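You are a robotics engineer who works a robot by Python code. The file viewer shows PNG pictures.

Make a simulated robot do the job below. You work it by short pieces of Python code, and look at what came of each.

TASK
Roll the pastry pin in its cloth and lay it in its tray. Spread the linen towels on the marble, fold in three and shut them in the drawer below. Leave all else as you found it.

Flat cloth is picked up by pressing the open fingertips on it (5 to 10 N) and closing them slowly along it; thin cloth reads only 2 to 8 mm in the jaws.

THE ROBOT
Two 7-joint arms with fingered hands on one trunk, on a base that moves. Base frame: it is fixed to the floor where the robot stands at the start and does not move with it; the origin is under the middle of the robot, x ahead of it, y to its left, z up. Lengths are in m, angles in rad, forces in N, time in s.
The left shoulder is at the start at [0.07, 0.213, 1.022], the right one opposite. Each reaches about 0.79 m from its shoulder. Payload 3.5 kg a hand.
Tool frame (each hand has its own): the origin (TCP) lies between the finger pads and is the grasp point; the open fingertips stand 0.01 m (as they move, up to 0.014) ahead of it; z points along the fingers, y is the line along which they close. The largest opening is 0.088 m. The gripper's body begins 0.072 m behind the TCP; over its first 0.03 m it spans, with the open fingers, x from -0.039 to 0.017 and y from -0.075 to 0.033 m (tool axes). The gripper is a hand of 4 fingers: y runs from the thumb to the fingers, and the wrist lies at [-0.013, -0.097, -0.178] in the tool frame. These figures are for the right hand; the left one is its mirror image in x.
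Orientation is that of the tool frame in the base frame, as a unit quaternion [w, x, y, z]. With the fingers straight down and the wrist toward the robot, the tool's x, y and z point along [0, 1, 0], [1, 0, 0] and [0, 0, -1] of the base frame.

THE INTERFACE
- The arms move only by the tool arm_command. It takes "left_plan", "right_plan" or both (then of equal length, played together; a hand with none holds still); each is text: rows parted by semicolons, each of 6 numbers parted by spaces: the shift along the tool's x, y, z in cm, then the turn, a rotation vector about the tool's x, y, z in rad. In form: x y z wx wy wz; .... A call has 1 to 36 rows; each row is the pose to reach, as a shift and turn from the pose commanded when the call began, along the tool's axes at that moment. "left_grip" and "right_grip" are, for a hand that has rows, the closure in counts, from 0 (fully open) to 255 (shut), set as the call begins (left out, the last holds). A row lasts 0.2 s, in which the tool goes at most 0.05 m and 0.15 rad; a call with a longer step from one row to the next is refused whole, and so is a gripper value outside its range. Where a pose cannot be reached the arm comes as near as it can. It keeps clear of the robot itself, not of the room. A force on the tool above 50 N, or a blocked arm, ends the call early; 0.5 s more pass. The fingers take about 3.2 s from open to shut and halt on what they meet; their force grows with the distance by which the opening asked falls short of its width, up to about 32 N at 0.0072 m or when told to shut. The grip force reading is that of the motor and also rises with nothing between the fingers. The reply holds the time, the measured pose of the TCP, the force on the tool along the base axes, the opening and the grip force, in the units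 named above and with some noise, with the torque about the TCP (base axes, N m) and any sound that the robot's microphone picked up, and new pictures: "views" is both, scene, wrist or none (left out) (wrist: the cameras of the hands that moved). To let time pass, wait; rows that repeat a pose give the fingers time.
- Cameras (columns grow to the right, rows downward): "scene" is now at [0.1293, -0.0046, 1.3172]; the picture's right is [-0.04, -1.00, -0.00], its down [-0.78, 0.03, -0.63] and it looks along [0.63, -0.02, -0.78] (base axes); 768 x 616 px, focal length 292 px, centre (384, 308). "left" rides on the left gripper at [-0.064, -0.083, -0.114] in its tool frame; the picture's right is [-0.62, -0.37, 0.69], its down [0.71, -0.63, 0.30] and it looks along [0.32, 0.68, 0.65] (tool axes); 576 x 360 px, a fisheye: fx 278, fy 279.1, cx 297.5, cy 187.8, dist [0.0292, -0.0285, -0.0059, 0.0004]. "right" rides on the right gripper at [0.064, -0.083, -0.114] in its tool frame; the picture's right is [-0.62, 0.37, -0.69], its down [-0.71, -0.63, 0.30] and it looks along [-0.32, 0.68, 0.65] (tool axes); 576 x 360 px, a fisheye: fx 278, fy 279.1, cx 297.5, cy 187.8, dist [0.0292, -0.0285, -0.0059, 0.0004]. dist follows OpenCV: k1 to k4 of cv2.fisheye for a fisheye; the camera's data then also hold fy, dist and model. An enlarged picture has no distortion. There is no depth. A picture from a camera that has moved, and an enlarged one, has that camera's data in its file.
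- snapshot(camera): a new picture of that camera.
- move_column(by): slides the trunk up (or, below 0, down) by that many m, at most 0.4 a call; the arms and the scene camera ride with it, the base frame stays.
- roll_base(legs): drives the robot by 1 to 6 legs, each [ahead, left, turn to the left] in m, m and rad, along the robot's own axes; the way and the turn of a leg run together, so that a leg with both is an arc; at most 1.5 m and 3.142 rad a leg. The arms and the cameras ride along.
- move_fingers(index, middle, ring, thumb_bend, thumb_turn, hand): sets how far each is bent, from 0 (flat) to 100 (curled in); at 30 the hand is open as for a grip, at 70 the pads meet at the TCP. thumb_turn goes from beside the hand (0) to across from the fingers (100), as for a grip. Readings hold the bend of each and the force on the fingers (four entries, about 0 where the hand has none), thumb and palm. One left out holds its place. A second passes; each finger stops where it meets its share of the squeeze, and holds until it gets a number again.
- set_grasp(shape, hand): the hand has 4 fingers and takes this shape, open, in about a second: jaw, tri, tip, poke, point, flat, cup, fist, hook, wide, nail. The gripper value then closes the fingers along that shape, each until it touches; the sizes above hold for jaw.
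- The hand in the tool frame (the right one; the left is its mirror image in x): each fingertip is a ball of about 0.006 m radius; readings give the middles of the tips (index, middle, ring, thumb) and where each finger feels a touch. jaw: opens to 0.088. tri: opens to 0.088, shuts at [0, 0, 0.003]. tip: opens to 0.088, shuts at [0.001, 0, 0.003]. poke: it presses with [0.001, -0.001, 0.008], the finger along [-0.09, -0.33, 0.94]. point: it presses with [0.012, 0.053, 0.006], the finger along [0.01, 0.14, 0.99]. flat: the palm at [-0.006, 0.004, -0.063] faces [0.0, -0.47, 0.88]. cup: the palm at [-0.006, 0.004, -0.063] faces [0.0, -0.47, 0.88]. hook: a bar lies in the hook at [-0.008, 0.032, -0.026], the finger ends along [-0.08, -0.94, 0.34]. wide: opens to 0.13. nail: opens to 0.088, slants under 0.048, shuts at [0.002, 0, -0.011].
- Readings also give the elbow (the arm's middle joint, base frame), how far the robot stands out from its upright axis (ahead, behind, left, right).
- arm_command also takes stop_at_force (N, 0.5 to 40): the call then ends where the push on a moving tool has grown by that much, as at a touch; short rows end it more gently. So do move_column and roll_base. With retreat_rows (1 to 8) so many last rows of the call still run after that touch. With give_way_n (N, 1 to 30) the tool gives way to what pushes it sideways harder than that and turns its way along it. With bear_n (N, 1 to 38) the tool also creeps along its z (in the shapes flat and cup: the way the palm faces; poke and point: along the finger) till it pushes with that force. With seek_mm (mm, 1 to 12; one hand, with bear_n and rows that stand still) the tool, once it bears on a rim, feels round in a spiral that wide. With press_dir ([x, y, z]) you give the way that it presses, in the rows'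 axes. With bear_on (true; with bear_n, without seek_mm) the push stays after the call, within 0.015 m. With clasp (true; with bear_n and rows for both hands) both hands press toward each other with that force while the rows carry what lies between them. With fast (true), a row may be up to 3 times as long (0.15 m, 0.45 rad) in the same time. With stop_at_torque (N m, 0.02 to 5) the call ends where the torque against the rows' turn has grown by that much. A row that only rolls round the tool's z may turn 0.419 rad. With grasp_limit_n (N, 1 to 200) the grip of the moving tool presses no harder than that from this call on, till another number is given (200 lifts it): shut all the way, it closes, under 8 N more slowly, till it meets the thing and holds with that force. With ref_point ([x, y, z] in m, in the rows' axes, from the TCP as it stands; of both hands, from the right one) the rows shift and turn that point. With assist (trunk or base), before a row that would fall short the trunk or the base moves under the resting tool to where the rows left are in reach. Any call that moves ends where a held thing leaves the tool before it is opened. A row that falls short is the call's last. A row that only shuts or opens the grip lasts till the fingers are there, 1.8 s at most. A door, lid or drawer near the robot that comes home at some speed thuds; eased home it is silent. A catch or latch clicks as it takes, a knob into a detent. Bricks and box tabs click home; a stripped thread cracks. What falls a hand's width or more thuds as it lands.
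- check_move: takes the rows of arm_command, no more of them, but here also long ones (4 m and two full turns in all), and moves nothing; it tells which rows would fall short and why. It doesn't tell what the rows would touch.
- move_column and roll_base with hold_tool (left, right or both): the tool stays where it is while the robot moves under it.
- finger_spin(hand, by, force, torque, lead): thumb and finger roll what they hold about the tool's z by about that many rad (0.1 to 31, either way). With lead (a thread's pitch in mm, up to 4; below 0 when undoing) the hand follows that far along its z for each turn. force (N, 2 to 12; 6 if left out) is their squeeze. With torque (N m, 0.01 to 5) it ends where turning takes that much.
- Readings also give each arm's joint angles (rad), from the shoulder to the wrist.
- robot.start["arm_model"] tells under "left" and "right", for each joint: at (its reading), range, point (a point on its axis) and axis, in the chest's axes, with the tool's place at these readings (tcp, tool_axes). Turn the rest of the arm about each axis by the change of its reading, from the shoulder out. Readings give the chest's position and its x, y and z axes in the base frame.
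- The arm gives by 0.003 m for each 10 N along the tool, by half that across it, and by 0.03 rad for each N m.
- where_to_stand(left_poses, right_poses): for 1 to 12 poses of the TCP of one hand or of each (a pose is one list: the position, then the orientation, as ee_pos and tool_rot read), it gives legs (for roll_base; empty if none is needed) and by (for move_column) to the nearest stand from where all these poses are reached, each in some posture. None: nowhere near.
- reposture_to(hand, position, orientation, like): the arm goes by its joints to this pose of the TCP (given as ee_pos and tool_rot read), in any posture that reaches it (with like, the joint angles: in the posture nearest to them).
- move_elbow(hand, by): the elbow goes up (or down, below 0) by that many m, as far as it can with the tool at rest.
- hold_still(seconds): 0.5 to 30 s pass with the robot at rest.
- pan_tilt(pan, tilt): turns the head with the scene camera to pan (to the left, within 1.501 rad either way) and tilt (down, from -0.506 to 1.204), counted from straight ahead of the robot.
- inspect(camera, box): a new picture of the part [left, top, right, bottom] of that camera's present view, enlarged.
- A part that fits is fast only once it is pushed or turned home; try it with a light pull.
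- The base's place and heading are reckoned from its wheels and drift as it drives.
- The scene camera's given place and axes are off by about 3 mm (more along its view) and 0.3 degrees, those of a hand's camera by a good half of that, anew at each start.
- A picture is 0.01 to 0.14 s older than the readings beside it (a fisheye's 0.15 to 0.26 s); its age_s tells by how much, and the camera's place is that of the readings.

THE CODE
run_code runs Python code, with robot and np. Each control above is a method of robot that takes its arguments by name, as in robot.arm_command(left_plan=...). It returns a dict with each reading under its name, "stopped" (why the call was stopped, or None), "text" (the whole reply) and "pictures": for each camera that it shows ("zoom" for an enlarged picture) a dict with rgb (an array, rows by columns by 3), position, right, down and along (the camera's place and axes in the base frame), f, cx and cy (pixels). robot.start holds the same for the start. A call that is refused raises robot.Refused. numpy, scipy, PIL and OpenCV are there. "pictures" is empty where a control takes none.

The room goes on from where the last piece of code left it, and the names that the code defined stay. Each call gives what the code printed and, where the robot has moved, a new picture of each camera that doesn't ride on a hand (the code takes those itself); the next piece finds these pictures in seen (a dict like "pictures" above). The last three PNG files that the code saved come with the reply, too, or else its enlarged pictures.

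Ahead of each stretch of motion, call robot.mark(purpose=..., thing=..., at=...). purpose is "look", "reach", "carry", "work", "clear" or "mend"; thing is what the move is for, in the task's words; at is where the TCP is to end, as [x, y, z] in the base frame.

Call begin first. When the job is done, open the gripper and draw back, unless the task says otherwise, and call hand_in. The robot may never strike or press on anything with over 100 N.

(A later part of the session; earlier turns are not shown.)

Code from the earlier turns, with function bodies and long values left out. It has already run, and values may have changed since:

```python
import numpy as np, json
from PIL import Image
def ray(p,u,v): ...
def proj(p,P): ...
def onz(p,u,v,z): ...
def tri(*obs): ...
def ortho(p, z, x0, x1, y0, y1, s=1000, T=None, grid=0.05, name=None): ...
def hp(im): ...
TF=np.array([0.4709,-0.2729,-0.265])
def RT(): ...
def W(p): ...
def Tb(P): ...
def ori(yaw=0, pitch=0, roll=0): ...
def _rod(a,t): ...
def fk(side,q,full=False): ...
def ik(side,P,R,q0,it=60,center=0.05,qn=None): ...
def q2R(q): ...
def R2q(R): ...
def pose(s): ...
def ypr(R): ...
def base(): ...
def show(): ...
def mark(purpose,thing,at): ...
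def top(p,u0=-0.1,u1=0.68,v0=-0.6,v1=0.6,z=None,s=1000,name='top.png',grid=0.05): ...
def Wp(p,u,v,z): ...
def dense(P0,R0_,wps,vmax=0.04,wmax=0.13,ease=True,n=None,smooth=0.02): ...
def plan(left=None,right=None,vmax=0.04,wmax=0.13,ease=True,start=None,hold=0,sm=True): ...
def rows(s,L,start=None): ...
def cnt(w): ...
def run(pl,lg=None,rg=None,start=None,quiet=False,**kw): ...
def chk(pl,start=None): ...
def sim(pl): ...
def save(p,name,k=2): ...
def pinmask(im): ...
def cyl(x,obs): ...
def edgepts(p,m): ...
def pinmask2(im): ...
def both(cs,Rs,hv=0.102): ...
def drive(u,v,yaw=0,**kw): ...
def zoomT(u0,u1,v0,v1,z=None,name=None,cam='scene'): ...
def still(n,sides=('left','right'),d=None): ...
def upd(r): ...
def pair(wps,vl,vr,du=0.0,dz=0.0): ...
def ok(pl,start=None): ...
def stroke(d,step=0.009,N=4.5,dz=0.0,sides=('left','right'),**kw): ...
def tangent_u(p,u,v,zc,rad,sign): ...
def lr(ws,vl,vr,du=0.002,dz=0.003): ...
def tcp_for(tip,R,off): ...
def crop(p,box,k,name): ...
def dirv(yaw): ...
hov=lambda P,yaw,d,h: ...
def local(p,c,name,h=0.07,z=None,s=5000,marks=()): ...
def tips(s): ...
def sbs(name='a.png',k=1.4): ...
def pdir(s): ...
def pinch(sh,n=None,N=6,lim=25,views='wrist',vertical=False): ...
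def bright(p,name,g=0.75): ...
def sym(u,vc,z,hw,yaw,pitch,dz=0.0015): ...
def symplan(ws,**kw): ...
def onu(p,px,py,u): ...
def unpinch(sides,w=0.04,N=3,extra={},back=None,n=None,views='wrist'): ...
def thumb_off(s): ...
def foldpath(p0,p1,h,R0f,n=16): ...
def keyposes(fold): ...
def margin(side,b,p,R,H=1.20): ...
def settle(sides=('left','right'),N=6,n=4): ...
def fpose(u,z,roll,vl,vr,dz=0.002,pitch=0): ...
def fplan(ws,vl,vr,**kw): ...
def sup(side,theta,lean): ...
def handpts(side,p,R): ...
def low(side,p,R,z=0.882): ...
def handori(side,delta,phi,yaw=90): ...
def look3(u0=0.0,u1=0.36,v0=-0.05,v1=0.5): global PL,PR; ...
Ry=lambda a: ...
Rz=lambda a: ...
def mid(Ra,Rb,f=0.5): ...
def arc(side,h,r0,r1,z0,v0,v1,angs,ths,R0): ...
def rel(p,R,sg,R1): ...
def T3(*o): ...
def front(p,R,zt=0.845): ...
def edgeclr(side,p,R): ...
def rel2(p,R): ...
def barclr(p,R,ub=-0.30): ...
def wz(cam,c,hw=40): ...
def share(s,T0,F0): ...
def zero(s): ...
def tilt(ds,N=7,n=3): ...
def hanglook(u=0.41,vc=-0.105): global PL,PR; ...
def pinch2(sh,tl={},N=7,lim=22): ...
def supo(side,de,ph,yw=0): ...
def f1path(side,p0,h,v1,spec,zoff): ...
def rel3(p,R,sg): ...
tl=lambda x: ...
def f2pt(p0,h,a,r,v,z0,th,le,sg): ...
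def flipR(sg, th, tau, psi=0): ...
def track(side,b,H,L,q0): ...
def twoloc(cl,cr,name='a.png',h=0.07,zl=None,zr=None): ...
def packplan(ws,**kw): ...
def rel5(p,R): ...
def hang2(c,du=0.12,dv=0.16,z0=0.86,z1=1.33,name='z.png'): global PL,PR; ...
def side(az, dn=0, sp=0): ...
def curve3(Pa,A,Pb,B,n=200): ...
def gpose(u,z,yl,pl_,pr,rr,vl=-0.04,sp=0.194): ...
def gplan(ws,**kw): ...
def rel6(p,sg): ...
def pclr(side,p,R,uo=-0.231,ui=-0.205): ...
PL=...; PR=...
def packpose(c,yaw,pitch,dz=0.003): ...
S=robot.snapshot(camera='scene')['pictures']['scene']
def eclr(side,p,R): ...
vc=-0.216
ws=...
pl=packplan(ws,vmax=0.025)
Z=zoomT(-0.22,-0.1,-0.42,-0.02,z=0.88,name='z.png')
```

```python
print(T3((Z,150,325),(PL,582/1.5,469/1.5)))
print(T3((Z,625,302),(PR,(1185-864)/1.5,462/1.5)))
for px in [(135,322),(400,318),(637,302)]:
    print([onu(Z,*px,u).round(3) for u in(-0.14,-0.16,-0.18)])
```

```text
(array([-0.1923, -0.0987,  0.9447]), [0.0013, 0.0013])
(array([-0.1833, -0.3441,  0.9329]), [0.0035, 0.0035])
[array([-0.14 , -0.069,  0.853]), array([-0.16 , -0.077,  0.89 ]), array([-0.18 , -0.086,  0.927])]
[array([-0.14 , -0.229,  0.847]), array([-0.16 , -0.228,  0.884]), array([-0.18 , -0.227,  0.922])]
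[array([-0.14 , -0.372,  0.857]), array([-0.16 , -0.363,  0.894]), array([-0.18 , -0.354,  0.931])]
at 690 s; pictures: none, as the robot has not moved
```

```python
ws=[([-0.135,vc,0.95],0,-4),([-0.133,vc,0.88],0,-5),([-0.133,vc,0.82],0,-9),([-0.128,vc,0.787],0,-9.5),([-0.108,vc,0.759],0,-7),([-0.095,vc,0.748],0,-5)]
pl=packplan(ws,vmax=0.025)
print(min(pclr('left',*a) for a in pl['left']),min(pclr('right',*a) for a in pl['right']))
if ok(pl):
    mark('carry','green linen towel',[-0.09,vc,0.74])
    run(pl)
    look3(-0.24,0.05,-0.45,0.02)
    zoomT(-0.24,0.05,-0.45,0.02,z=0.73,name='z.png')
```

```text
0.026 0.029
13 rows: every row is in reach
t 693.4 stopped None base [-0.6161 -0.2137 -0.004 ] chest z 1.1959
  left [-0.0942 -0.1153  0.7456] [-0.3 -4.7  0. ] F [-0.4  0.4  0. ] open 0.0 gf 21.8 ff [0.0, 0.0, 0.0, 0.0, 0.0, 0.0] q [ 1.5   0.26  0.83  1.5   0.61  0.55 -0.38]
  right [-0.0937 -0.3162  0.7502] [-0.3 -4.8  0.1] F [-0.1 -0.1  0.3] open 0.0 gf 22.1 ff [0.1, 0.0, 0.0, 0.1, 0.0, 0.0] q [ 1.74 -0.17  0.19  1.55  0.26  0.37  0.18]
at 693 s; pictures: scene, w.png, z.png
```

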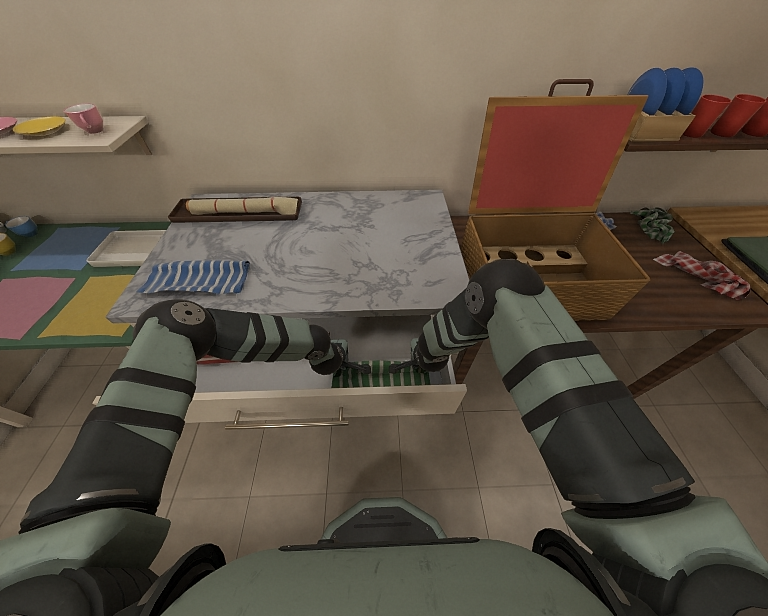

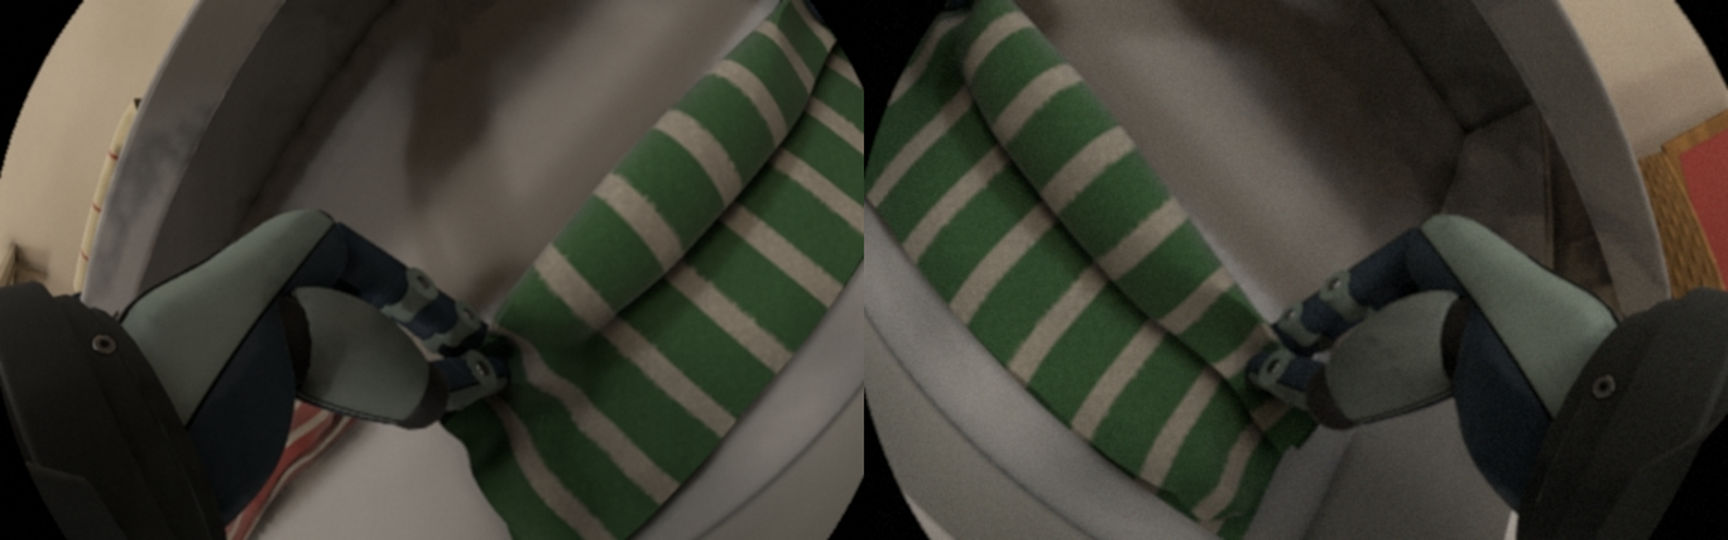

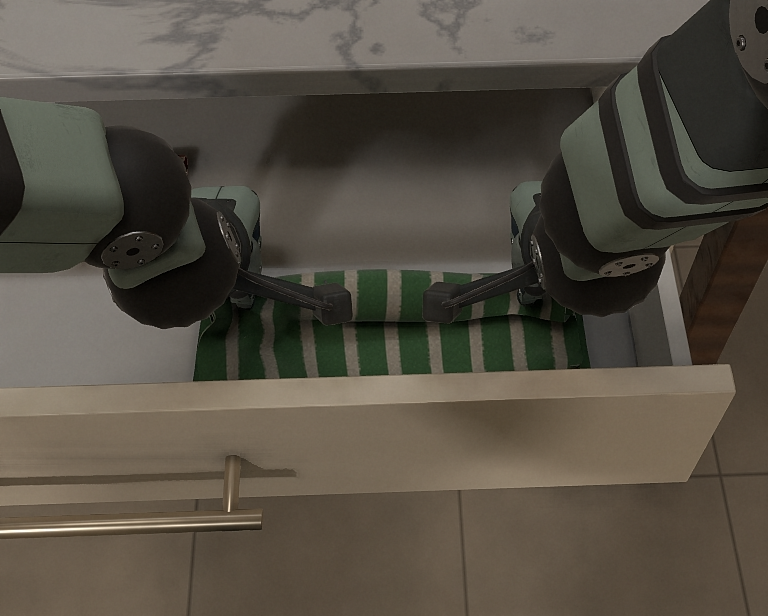

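```python
a=ortho(PL,0.727,-0.24,-0.02,-0.40,-0.02,s=3000,T=TF,grid=0.02);b=ortho(PR,0.727,-0.24,-0.02,-0.40,-0.02,s=3000,T=TF,grid=0.02)
Image.fromarray(np.vstack([a,b])).save('a.png')
```

```text
at 693 s; pictures: a.png
```

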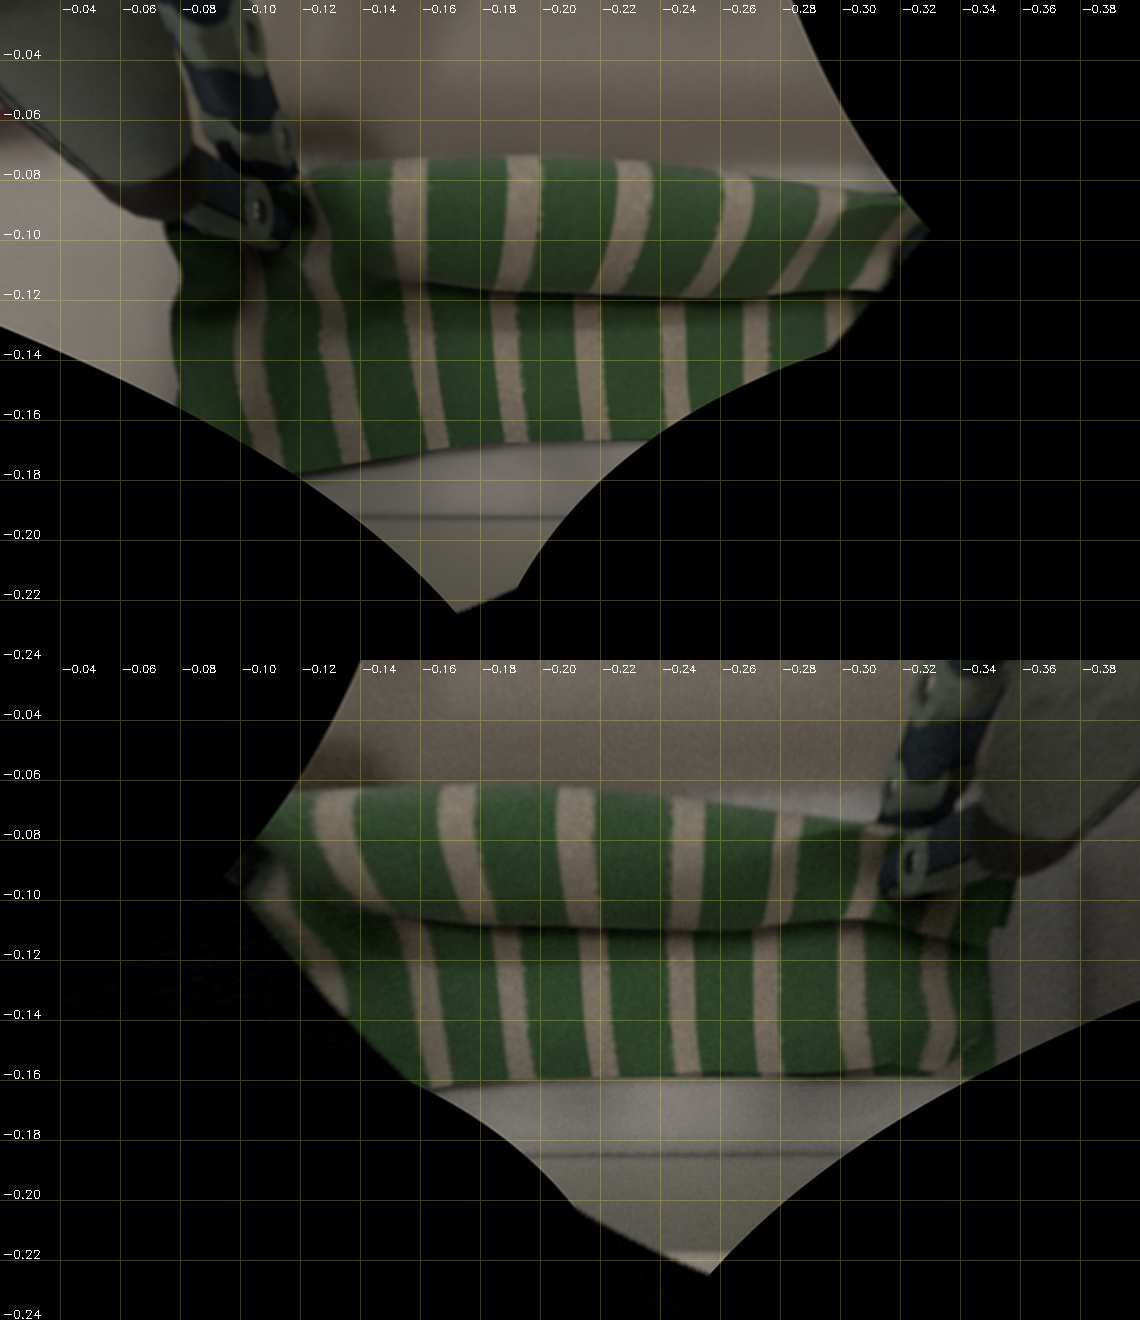

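```python
pl=packplan([([-0.064,vc,0.745],0,-3)],vmax=0.012)
print(eclr('right',*pl['right'][-1]))
mark('carry','green linen towel',[-0.064,vc,0.745])
run(pl)
look3(-0.24,0.05,-0.45,0.02)
zoomT(-0.24,0.05,-0.45,0.02,z=0.73,name='z.png')
a=ortho(PL,0.727,-0.22,-0.0,-0.40,-0.02,s=3000,T=TF,grid=0.02);b=ortho(PR,0.727,-0.22,-0.0,-0.40,-0.02,s=3000,T=TF,grid=0.02)
Image.fromarray(np.vstack([a,b])).save('a.png')
```

```text
(0.032, 'knI')
t 695.5 stopped None base [-0.6161 -0.2137 -0.004 ] chest z 1.1959
  left [-0.0643 -0.1144  0.7418] [ 0.2 -3.1 -0.1] F [-0.6  0.2 -0.4] open 0.0 gf 21.7 ff [0.0, 0.1, 0.1, 0.1, 0.0, 0.0] q [ 1.48  0.23  0.82  1.37  0.56  0.5  -0.42]
  right [-0.064  -0.3158  0.7477] [ 0.2 -3.   0. ] F [ 0.1 -0.4  0.2] open 0.0 gf 22.0 ff [0.0, 0.0, 0.0, 0.0, 0.1, 0.1] q [ 1.7  -0.17  0.17  1.43  0.24  0.32  0.14]
at 696 s; pictures: scene, w.png, z.png, a.png
```

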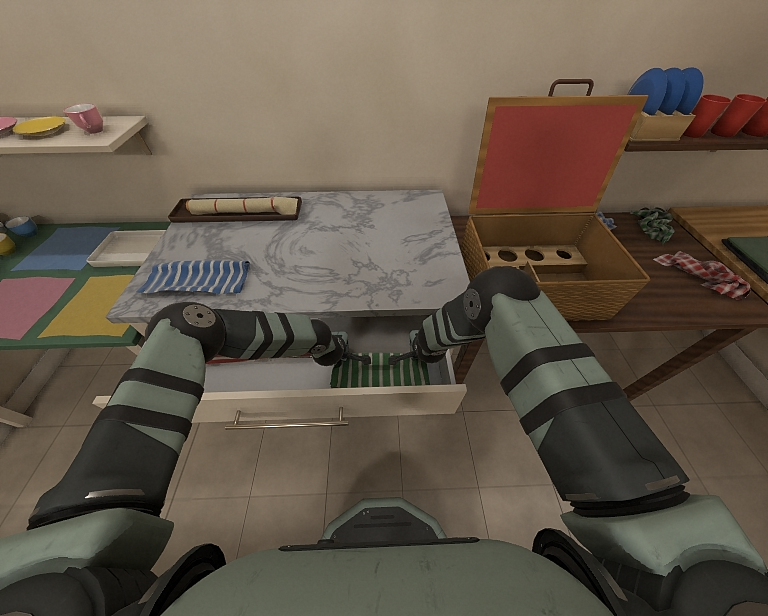

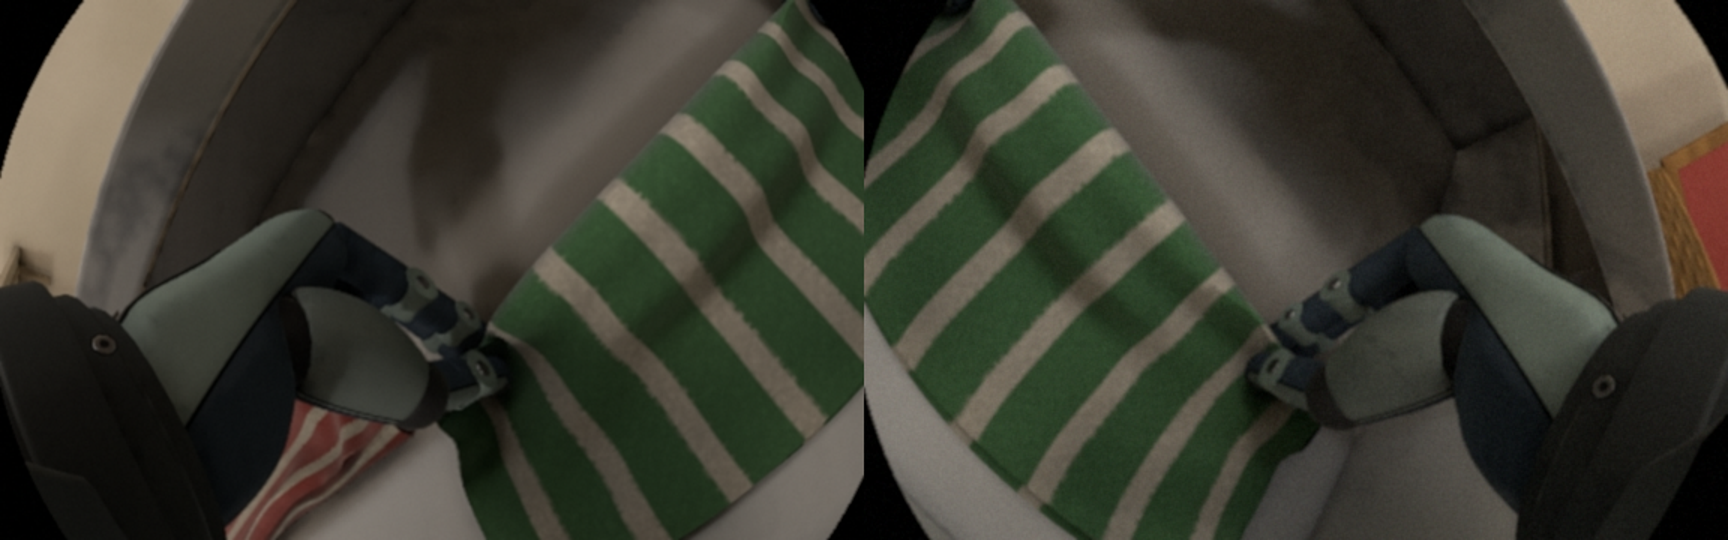

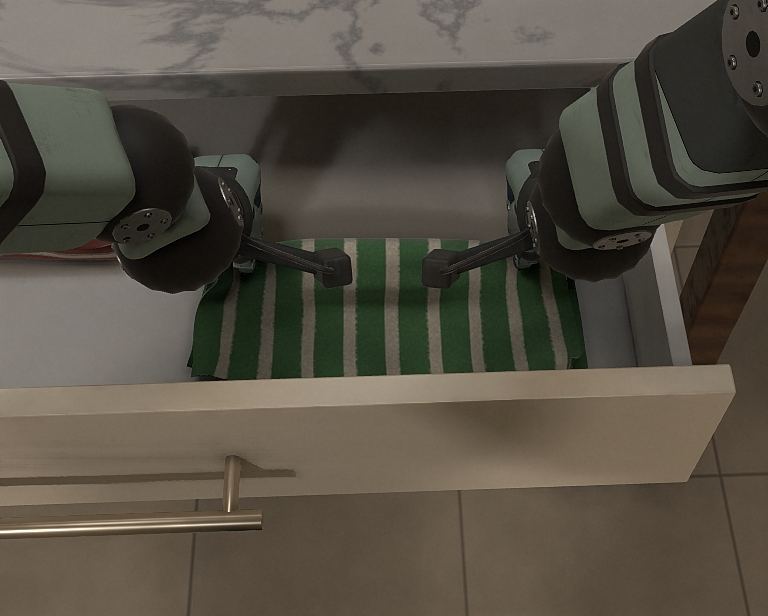

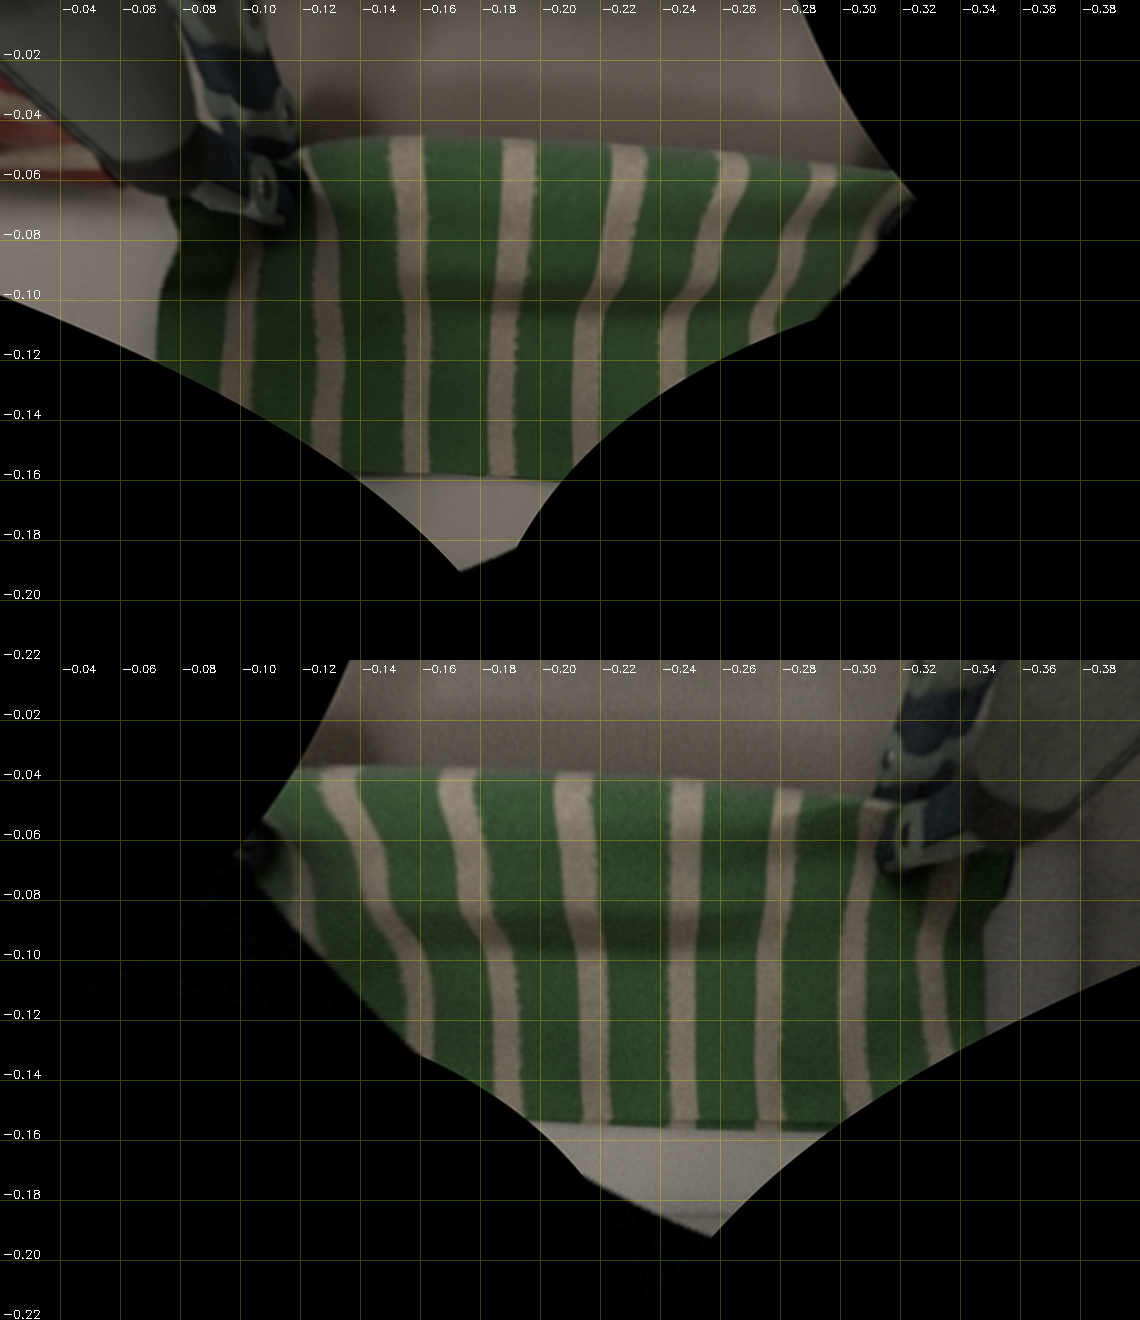

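```python
mark('carry','green linen towel',[-0.063,vc,0.738])
pl=packplan([([-0.063,vc,0.738],0,-2)],vmax=0.005)
run(pl,stop_at_force=4)
def rel6(p,R):
    L=[(p+[0.0028*i,0,0.0006*i],ori(0,-2+0.7*i)) for i in range(1,7)]
    for d,pt in(([0.02,0,0.011],4),([0.021,0,0.022],6),([0.015,0,0.036],6),([0.0,0,0.052],4),([-0.018,0,0.072],2),([-0.03,0,0.095],0),([-0.034,0,0.11],0)):
        L.append((p+np.array(d),ori(0,pt)))
    return L
pl={s:rel6(*pose(s)) for s in('left','right')}
for p,R in pl['right']:
    k=p+R@np.array([0,0.036,-0.06]);print(p.round(3),eclr('right',p,R),pclr('right',p,R),k.round(3))
ok(pl)
```

```text
t 696.4 stopped None base [-0.6161 -0.2137 -0.004 ] chest z 1.1959
  left [-0.0632 -0.1156  0.7341] [-0.1 -2.4 -0.2] F [-0.4  0.2  0. ] open 0.0 gf 22.1 ff [0.1, 0.1, 0.0, 0.0, 0.0, 0.0] q [ 1.46  0.22  0.8   1.35  0.53  0.51 -0.43]
  right [-0.0638 -0.3173  0.7415] [ 0.2 -2.3  0. ] F [0.2 0.1 0.3] open 0.0 gf 22.1 ff [0.1, 0.0, 0.0, 0.0, 0.0, 0.0] q [ 1.68 -0.17  0.17  1.42  0.24  0.34  0.14]
[-0.061 -0.317  0.742] (0.035, 'knI') 0.042 [-0.024 -0.317  0.801]
[-0.058 -0.317  0.743] (0.033, 'knI') 0.042 [-0.022 -0.317  0.802]
[-0.055 -0.317  0.743] (0.031, 'knI') 0.042 [-0.02  -0.317  0.803]
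[-0.053 -0.317  0.744] (0.029, 'knI') 0.042 [-0.017 -0.317  0.804]
[-0.05  -0.317  0.744] (0.027, 'knI') 0.042 [-0.015 -0.317  0.805]
[-0.047 -0.317  0.745] (0.025, 'knI') 0.042 [-0.013 -0.317  0.806]
[-0.044 -0.317  0.753] (0.018, 'knI') 0.044 [-0.012 -0.317  0.815]
[-0.043 -0.317  0.764] (0.013, 'knI') 0.047 [-0.013 -0.317  0.827]
[-0.049 -0.317  0.778] (0.017, 'knI') 0.055 [-0.019 -0.317  0.841]
[-0.064 -0.317  0.794] (0.029, 'knI') 0.059 [-0.032 -0.317  0.856]
[-0.082 -0.317  0.814] (0.045, 'knI') 0.067 [-0.048 -0.317  0.875]
[-0.094 -0.317  0.836] (0.06, 'knI') 0.068 [-0.058 -0.317  0.897]
[-0.098 -0.317  0.852] (0.064, 'pipI') 0.074 [-0.062 -0.317  0.912]
13 rows: every row is in reach
at 696 s; pictures: scene
```

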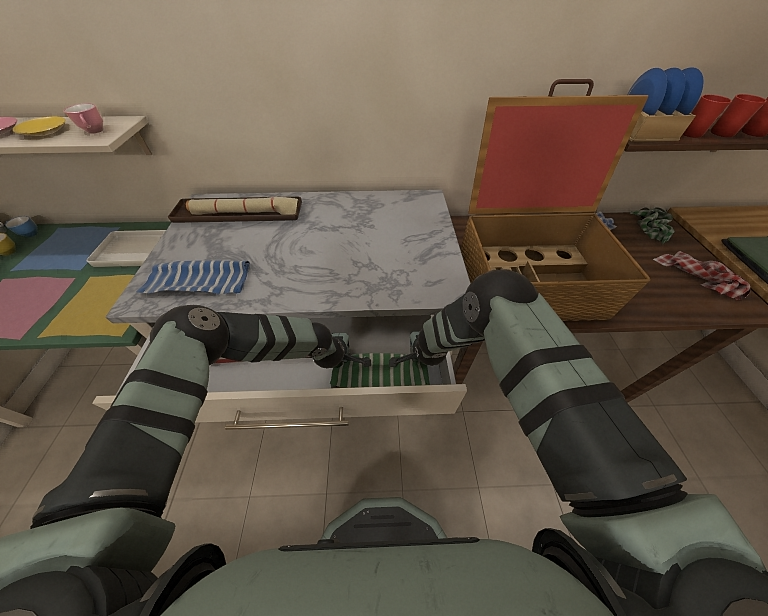

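```python
def rel6(p,R):
    L=[(p+[0.0026*i,0,0.0007*i],ori(0,-2+0.9*i)) for i in range(1,7)]
    for d,pt in(([0.019,0,0.011],6),([0.019,0,0.022],9),([0.013,0,0.036],8),([0.0,0,0.052],6),([-0.018,0,0.072],3),([-0.03,0,0.095],0),([-0.034,0,0.11],0)):
        L.append((p+np.array(d),ori(0,pt)))
    return L
pl={s:rel6(*pose(s)) for s in('left','right')}
print(min(eclr('right',*a) for a in pl['right']),min(pclr('left',*a) for a in pl['left']))
if ok(pl):
    mark('clear','green linen towel',[-0.098,vc,0.85])
    run(pl,lg=0.034,rg=0.034)
    look3(-0.24,0.05,-0.45,0.02)
    zoomT(-0.24,0.05,-0.45,0.02,z=0.73,name='z.png')
    a=ortho(PL,0.727,-0.22,0.04,-0.42,0.02,s=2600,T=TF,grid=0.02);b=ortho(PR,0.727,-0.22,0.04,-0.42,0.02,s=2600,T=TF,grid=0.02)
    Image.fromarray(np.vstack([a,b])).save('a.png')
```

```text
(0.018, 'knI') 0.031
13 rows: every row is in reach
t 699.4 stopped None base [-0.6161 -0.2137 -0.004 ] chest z 1.1957
  left [-0.0977 -0.1159  0.8447] [0.2 0.5 0.3] F [-0.4  0.2 -0.6] open 0.0343 gf 0.1 ff [0.1, 0.0, 0.0, 0.0, 0.1, 0.0] q [ 1.71  0.35  0.94  1.8   0.86  0.64 -0.2 ]
  right [-0.0987 -0.3164  0.8513] [-0.1  0.3 -0.2] F [ 0.1 -0.5  0.1] open 0.0337 gf 0.0 ff [0.1, 0.0, 0.0, 0.0, 0.0, 0.0] q [ 2.06 -0.15  0.27  1.86  0.33  0.44  0.25]
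at 699 s; pictures: scene, w.png, z.png, a.png
```

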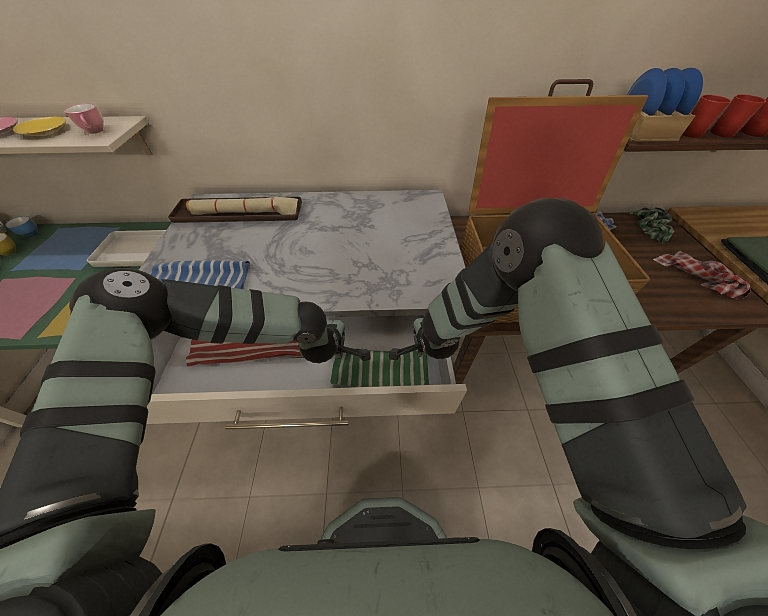

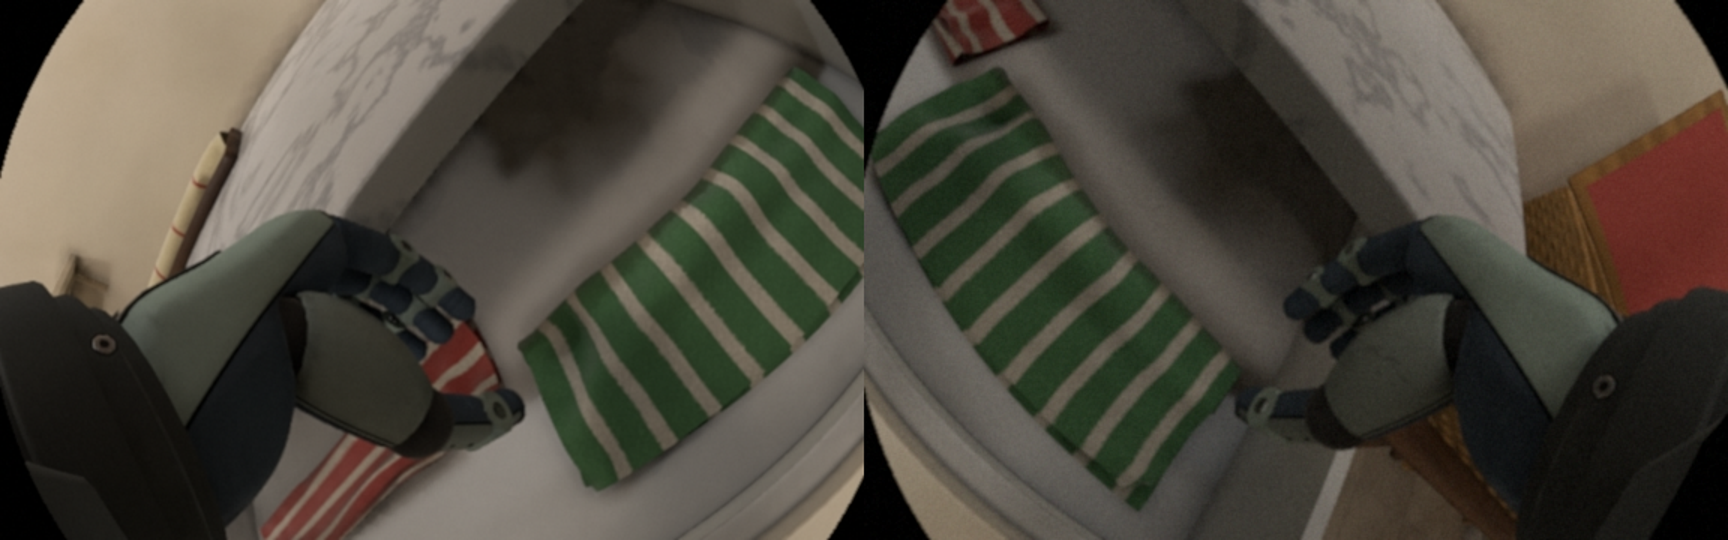

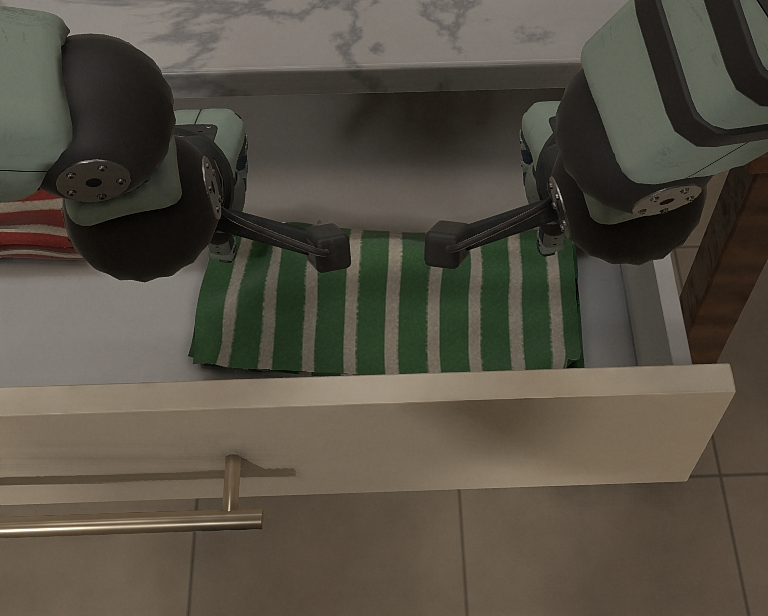

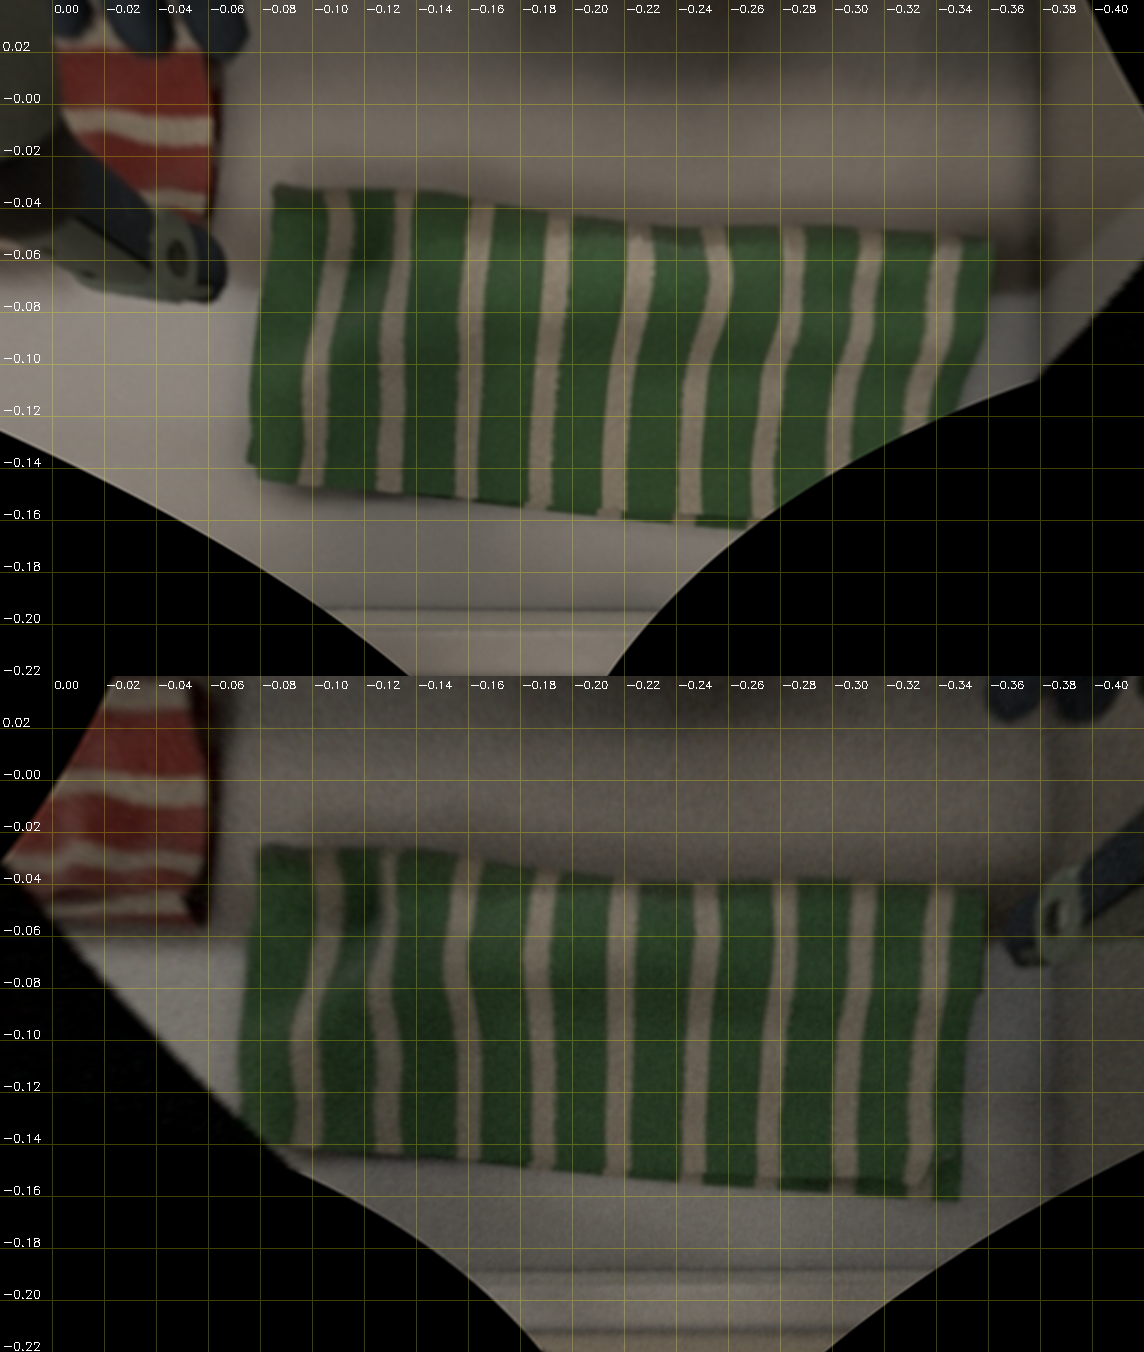

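```python
HW=0.103
pl=packplan([([-0.095,vc,0.92],0,0),([-0.07,vc,0.985],0,-2)],vmax=0.04)
print([ (s,margin(s,[-0.44,0.295,0],[0.183,v,0.89],ori(0,-2))[0]) for s,v in(('left',0.41),('right',0.202))])
if ok(pl):
    mark('reach','blue linen towel',[0.183,0.306,0.89])
    run(pl,lg=0.04,rg=0.04,quiet=True)
    r=drive(-0.44,0.30,0); show()
    look3(0.0,0.32,0.10,0.52)
    a=ortho(PL,0.885,0.02,0.28,0.10,0.52,s=2600,T=TF,grid=0.02);b=ortho(PR,0.885,0.02,0.28,0.10,0.52,s=2600,T=TF,grid=0.02)
    Image.fromarray(np.vstack([a,b])).save('a.png')
```

```text
[('left', np.float64(0.40658583552753447)), ('right', np.float64(0.3759106340283253))]
6 rows: every row is in reach
t 704.7 stopped None base [-0.4446  0.3102  0.022 ] chest z 1.1976
  left [0.103  0.4216 0.9809] [ 1.2 -2.1 -0.3] F [-0.5  0.5 -0.4] open 0.0389 gf 0.2 ff [0.1, 0.0, 0.0, 0.0, 0.0, 0.0] q [ 2.    0.41  1.09  1.79  1.05  0.28 -0.22]
  right [0.1083 0.2151 0.9878] [ 1.1 -2.   0.2] F [ 0.2 -0.3 -0.2] open 0.0386 gf 0.1 ff [0.0, 0.0, 0.0, 0.0, 0.0, 0.0] q [ 2.42 -0.06  0.32  1.87  0.3   0.05  0.16]
at 705 s; pictures: scene, z.png, w.png, a.png
```

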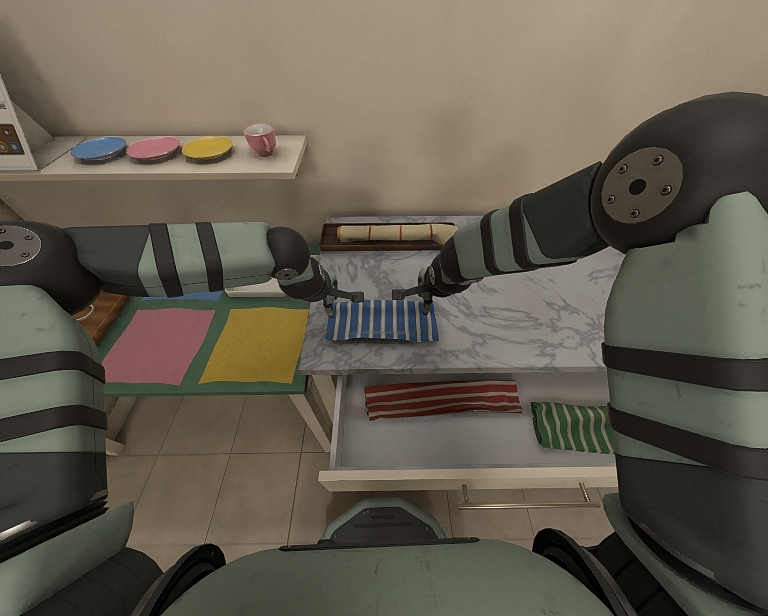

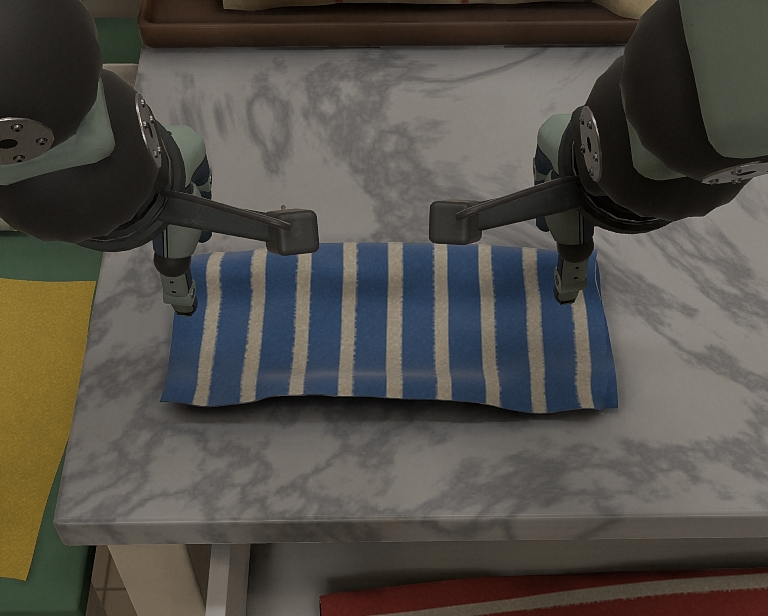

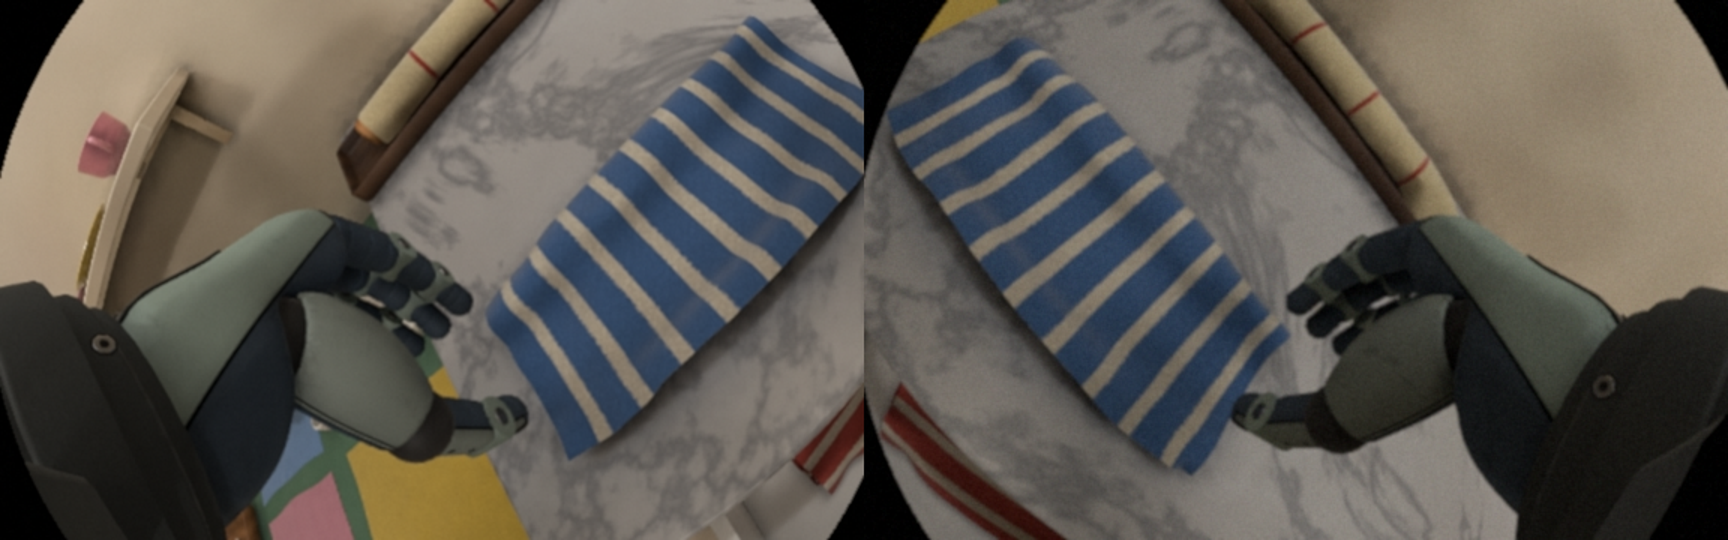

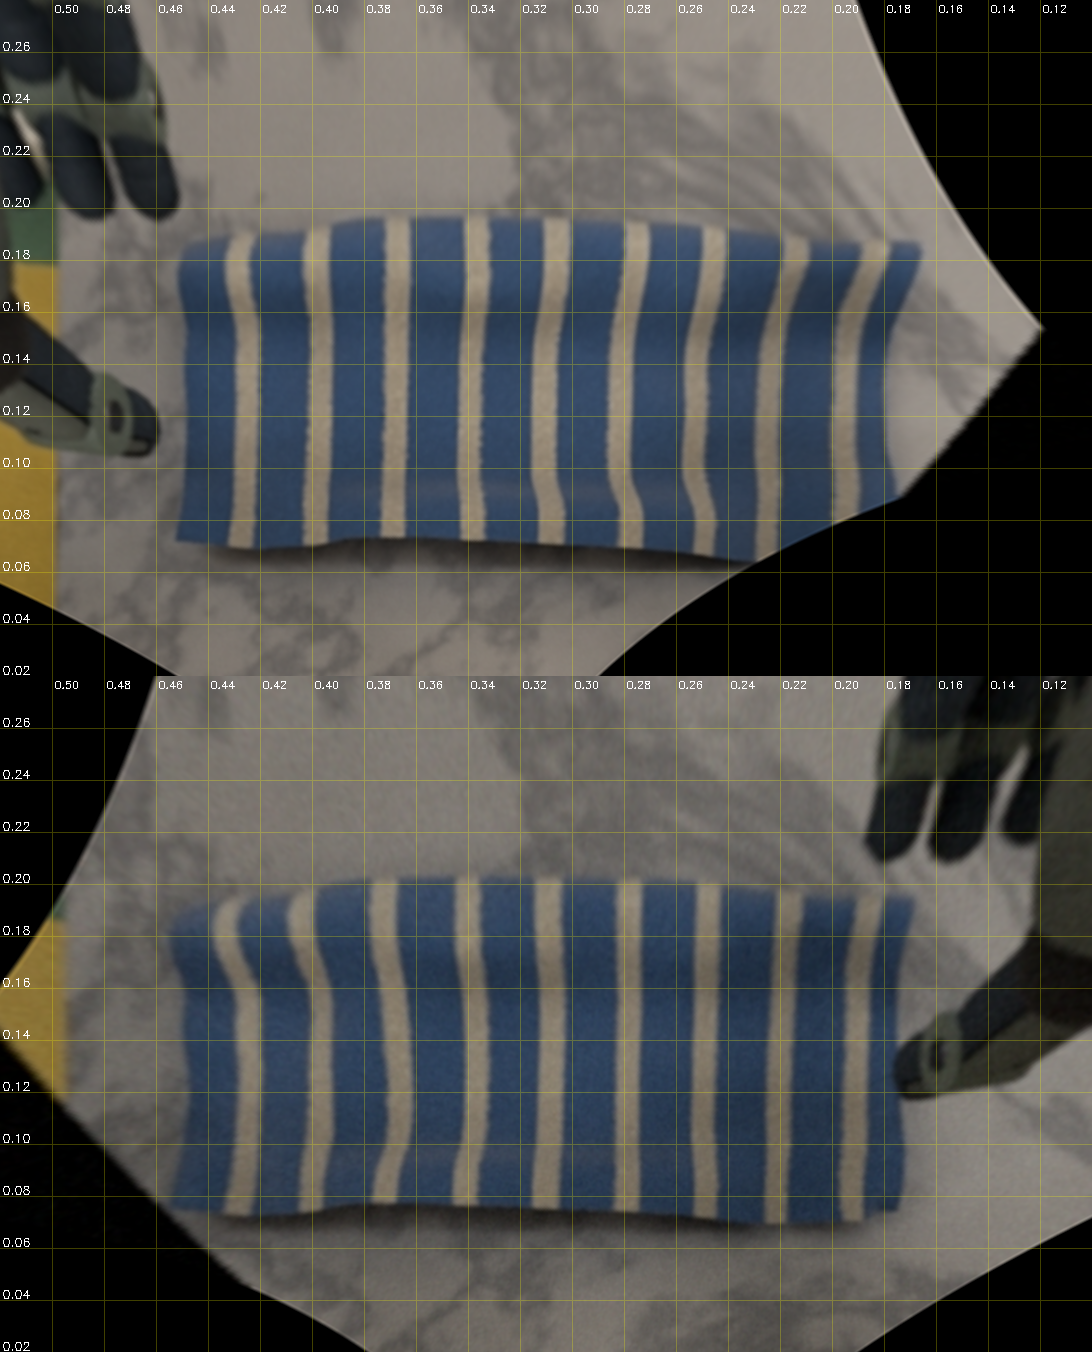

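```python
tL=np.array([0.175,0.411,0.912]);tR=np.array([0.181,0.214,0.919])
pl=plan(left=[(tL+[-0.01,0,0.03],ori(0,-2)),(tL,ori(0,-2))],right=[(tR+[-0.01,0,0.03],ori(0,-1)),(tR,ori(0,-1))],vmax=0.03)
if ok(pl):
    mark('reach','blue linen towel',[0.178,0.312,0.89])
    run(pl)
    look3(0.0,0.32,0.10,0.52)
    twoloc((0.175,0.411),(0.181,0.214),zl=0.886,zr=0.889)
```

```text
6 rows: every row is in reach
t 706.2 stopped None base [-0.4446  0.3103  0.022 ] chest z 1.1974
  left [0.1753 0.4106 0.9129] [ 0.2 -2.1 -0.3] F [-0.6  0.4 -0.3] open 0.0389 gf 0.0 ff [0.1, 0.0, 0.1, 0.0, 0.0, 0.0] q [ 1.8   0.26  0.99  1.37  0.83  0.23 -0.45]
  right [0.1808 0.2133 0.9189] [ 0.1 -0.9 -0.2] F [-0.2 -0.4  0.3] open 0.0386 gf 0.1 ff [0.0, 0.0, 0.1, 0.0, 0.0, 0.0] q [ 2.1  -0.1   0.24  1.49  0.27  0.02  0.1 ]
at 706 s; pictures: scene, z.png, w.png, a.png
```

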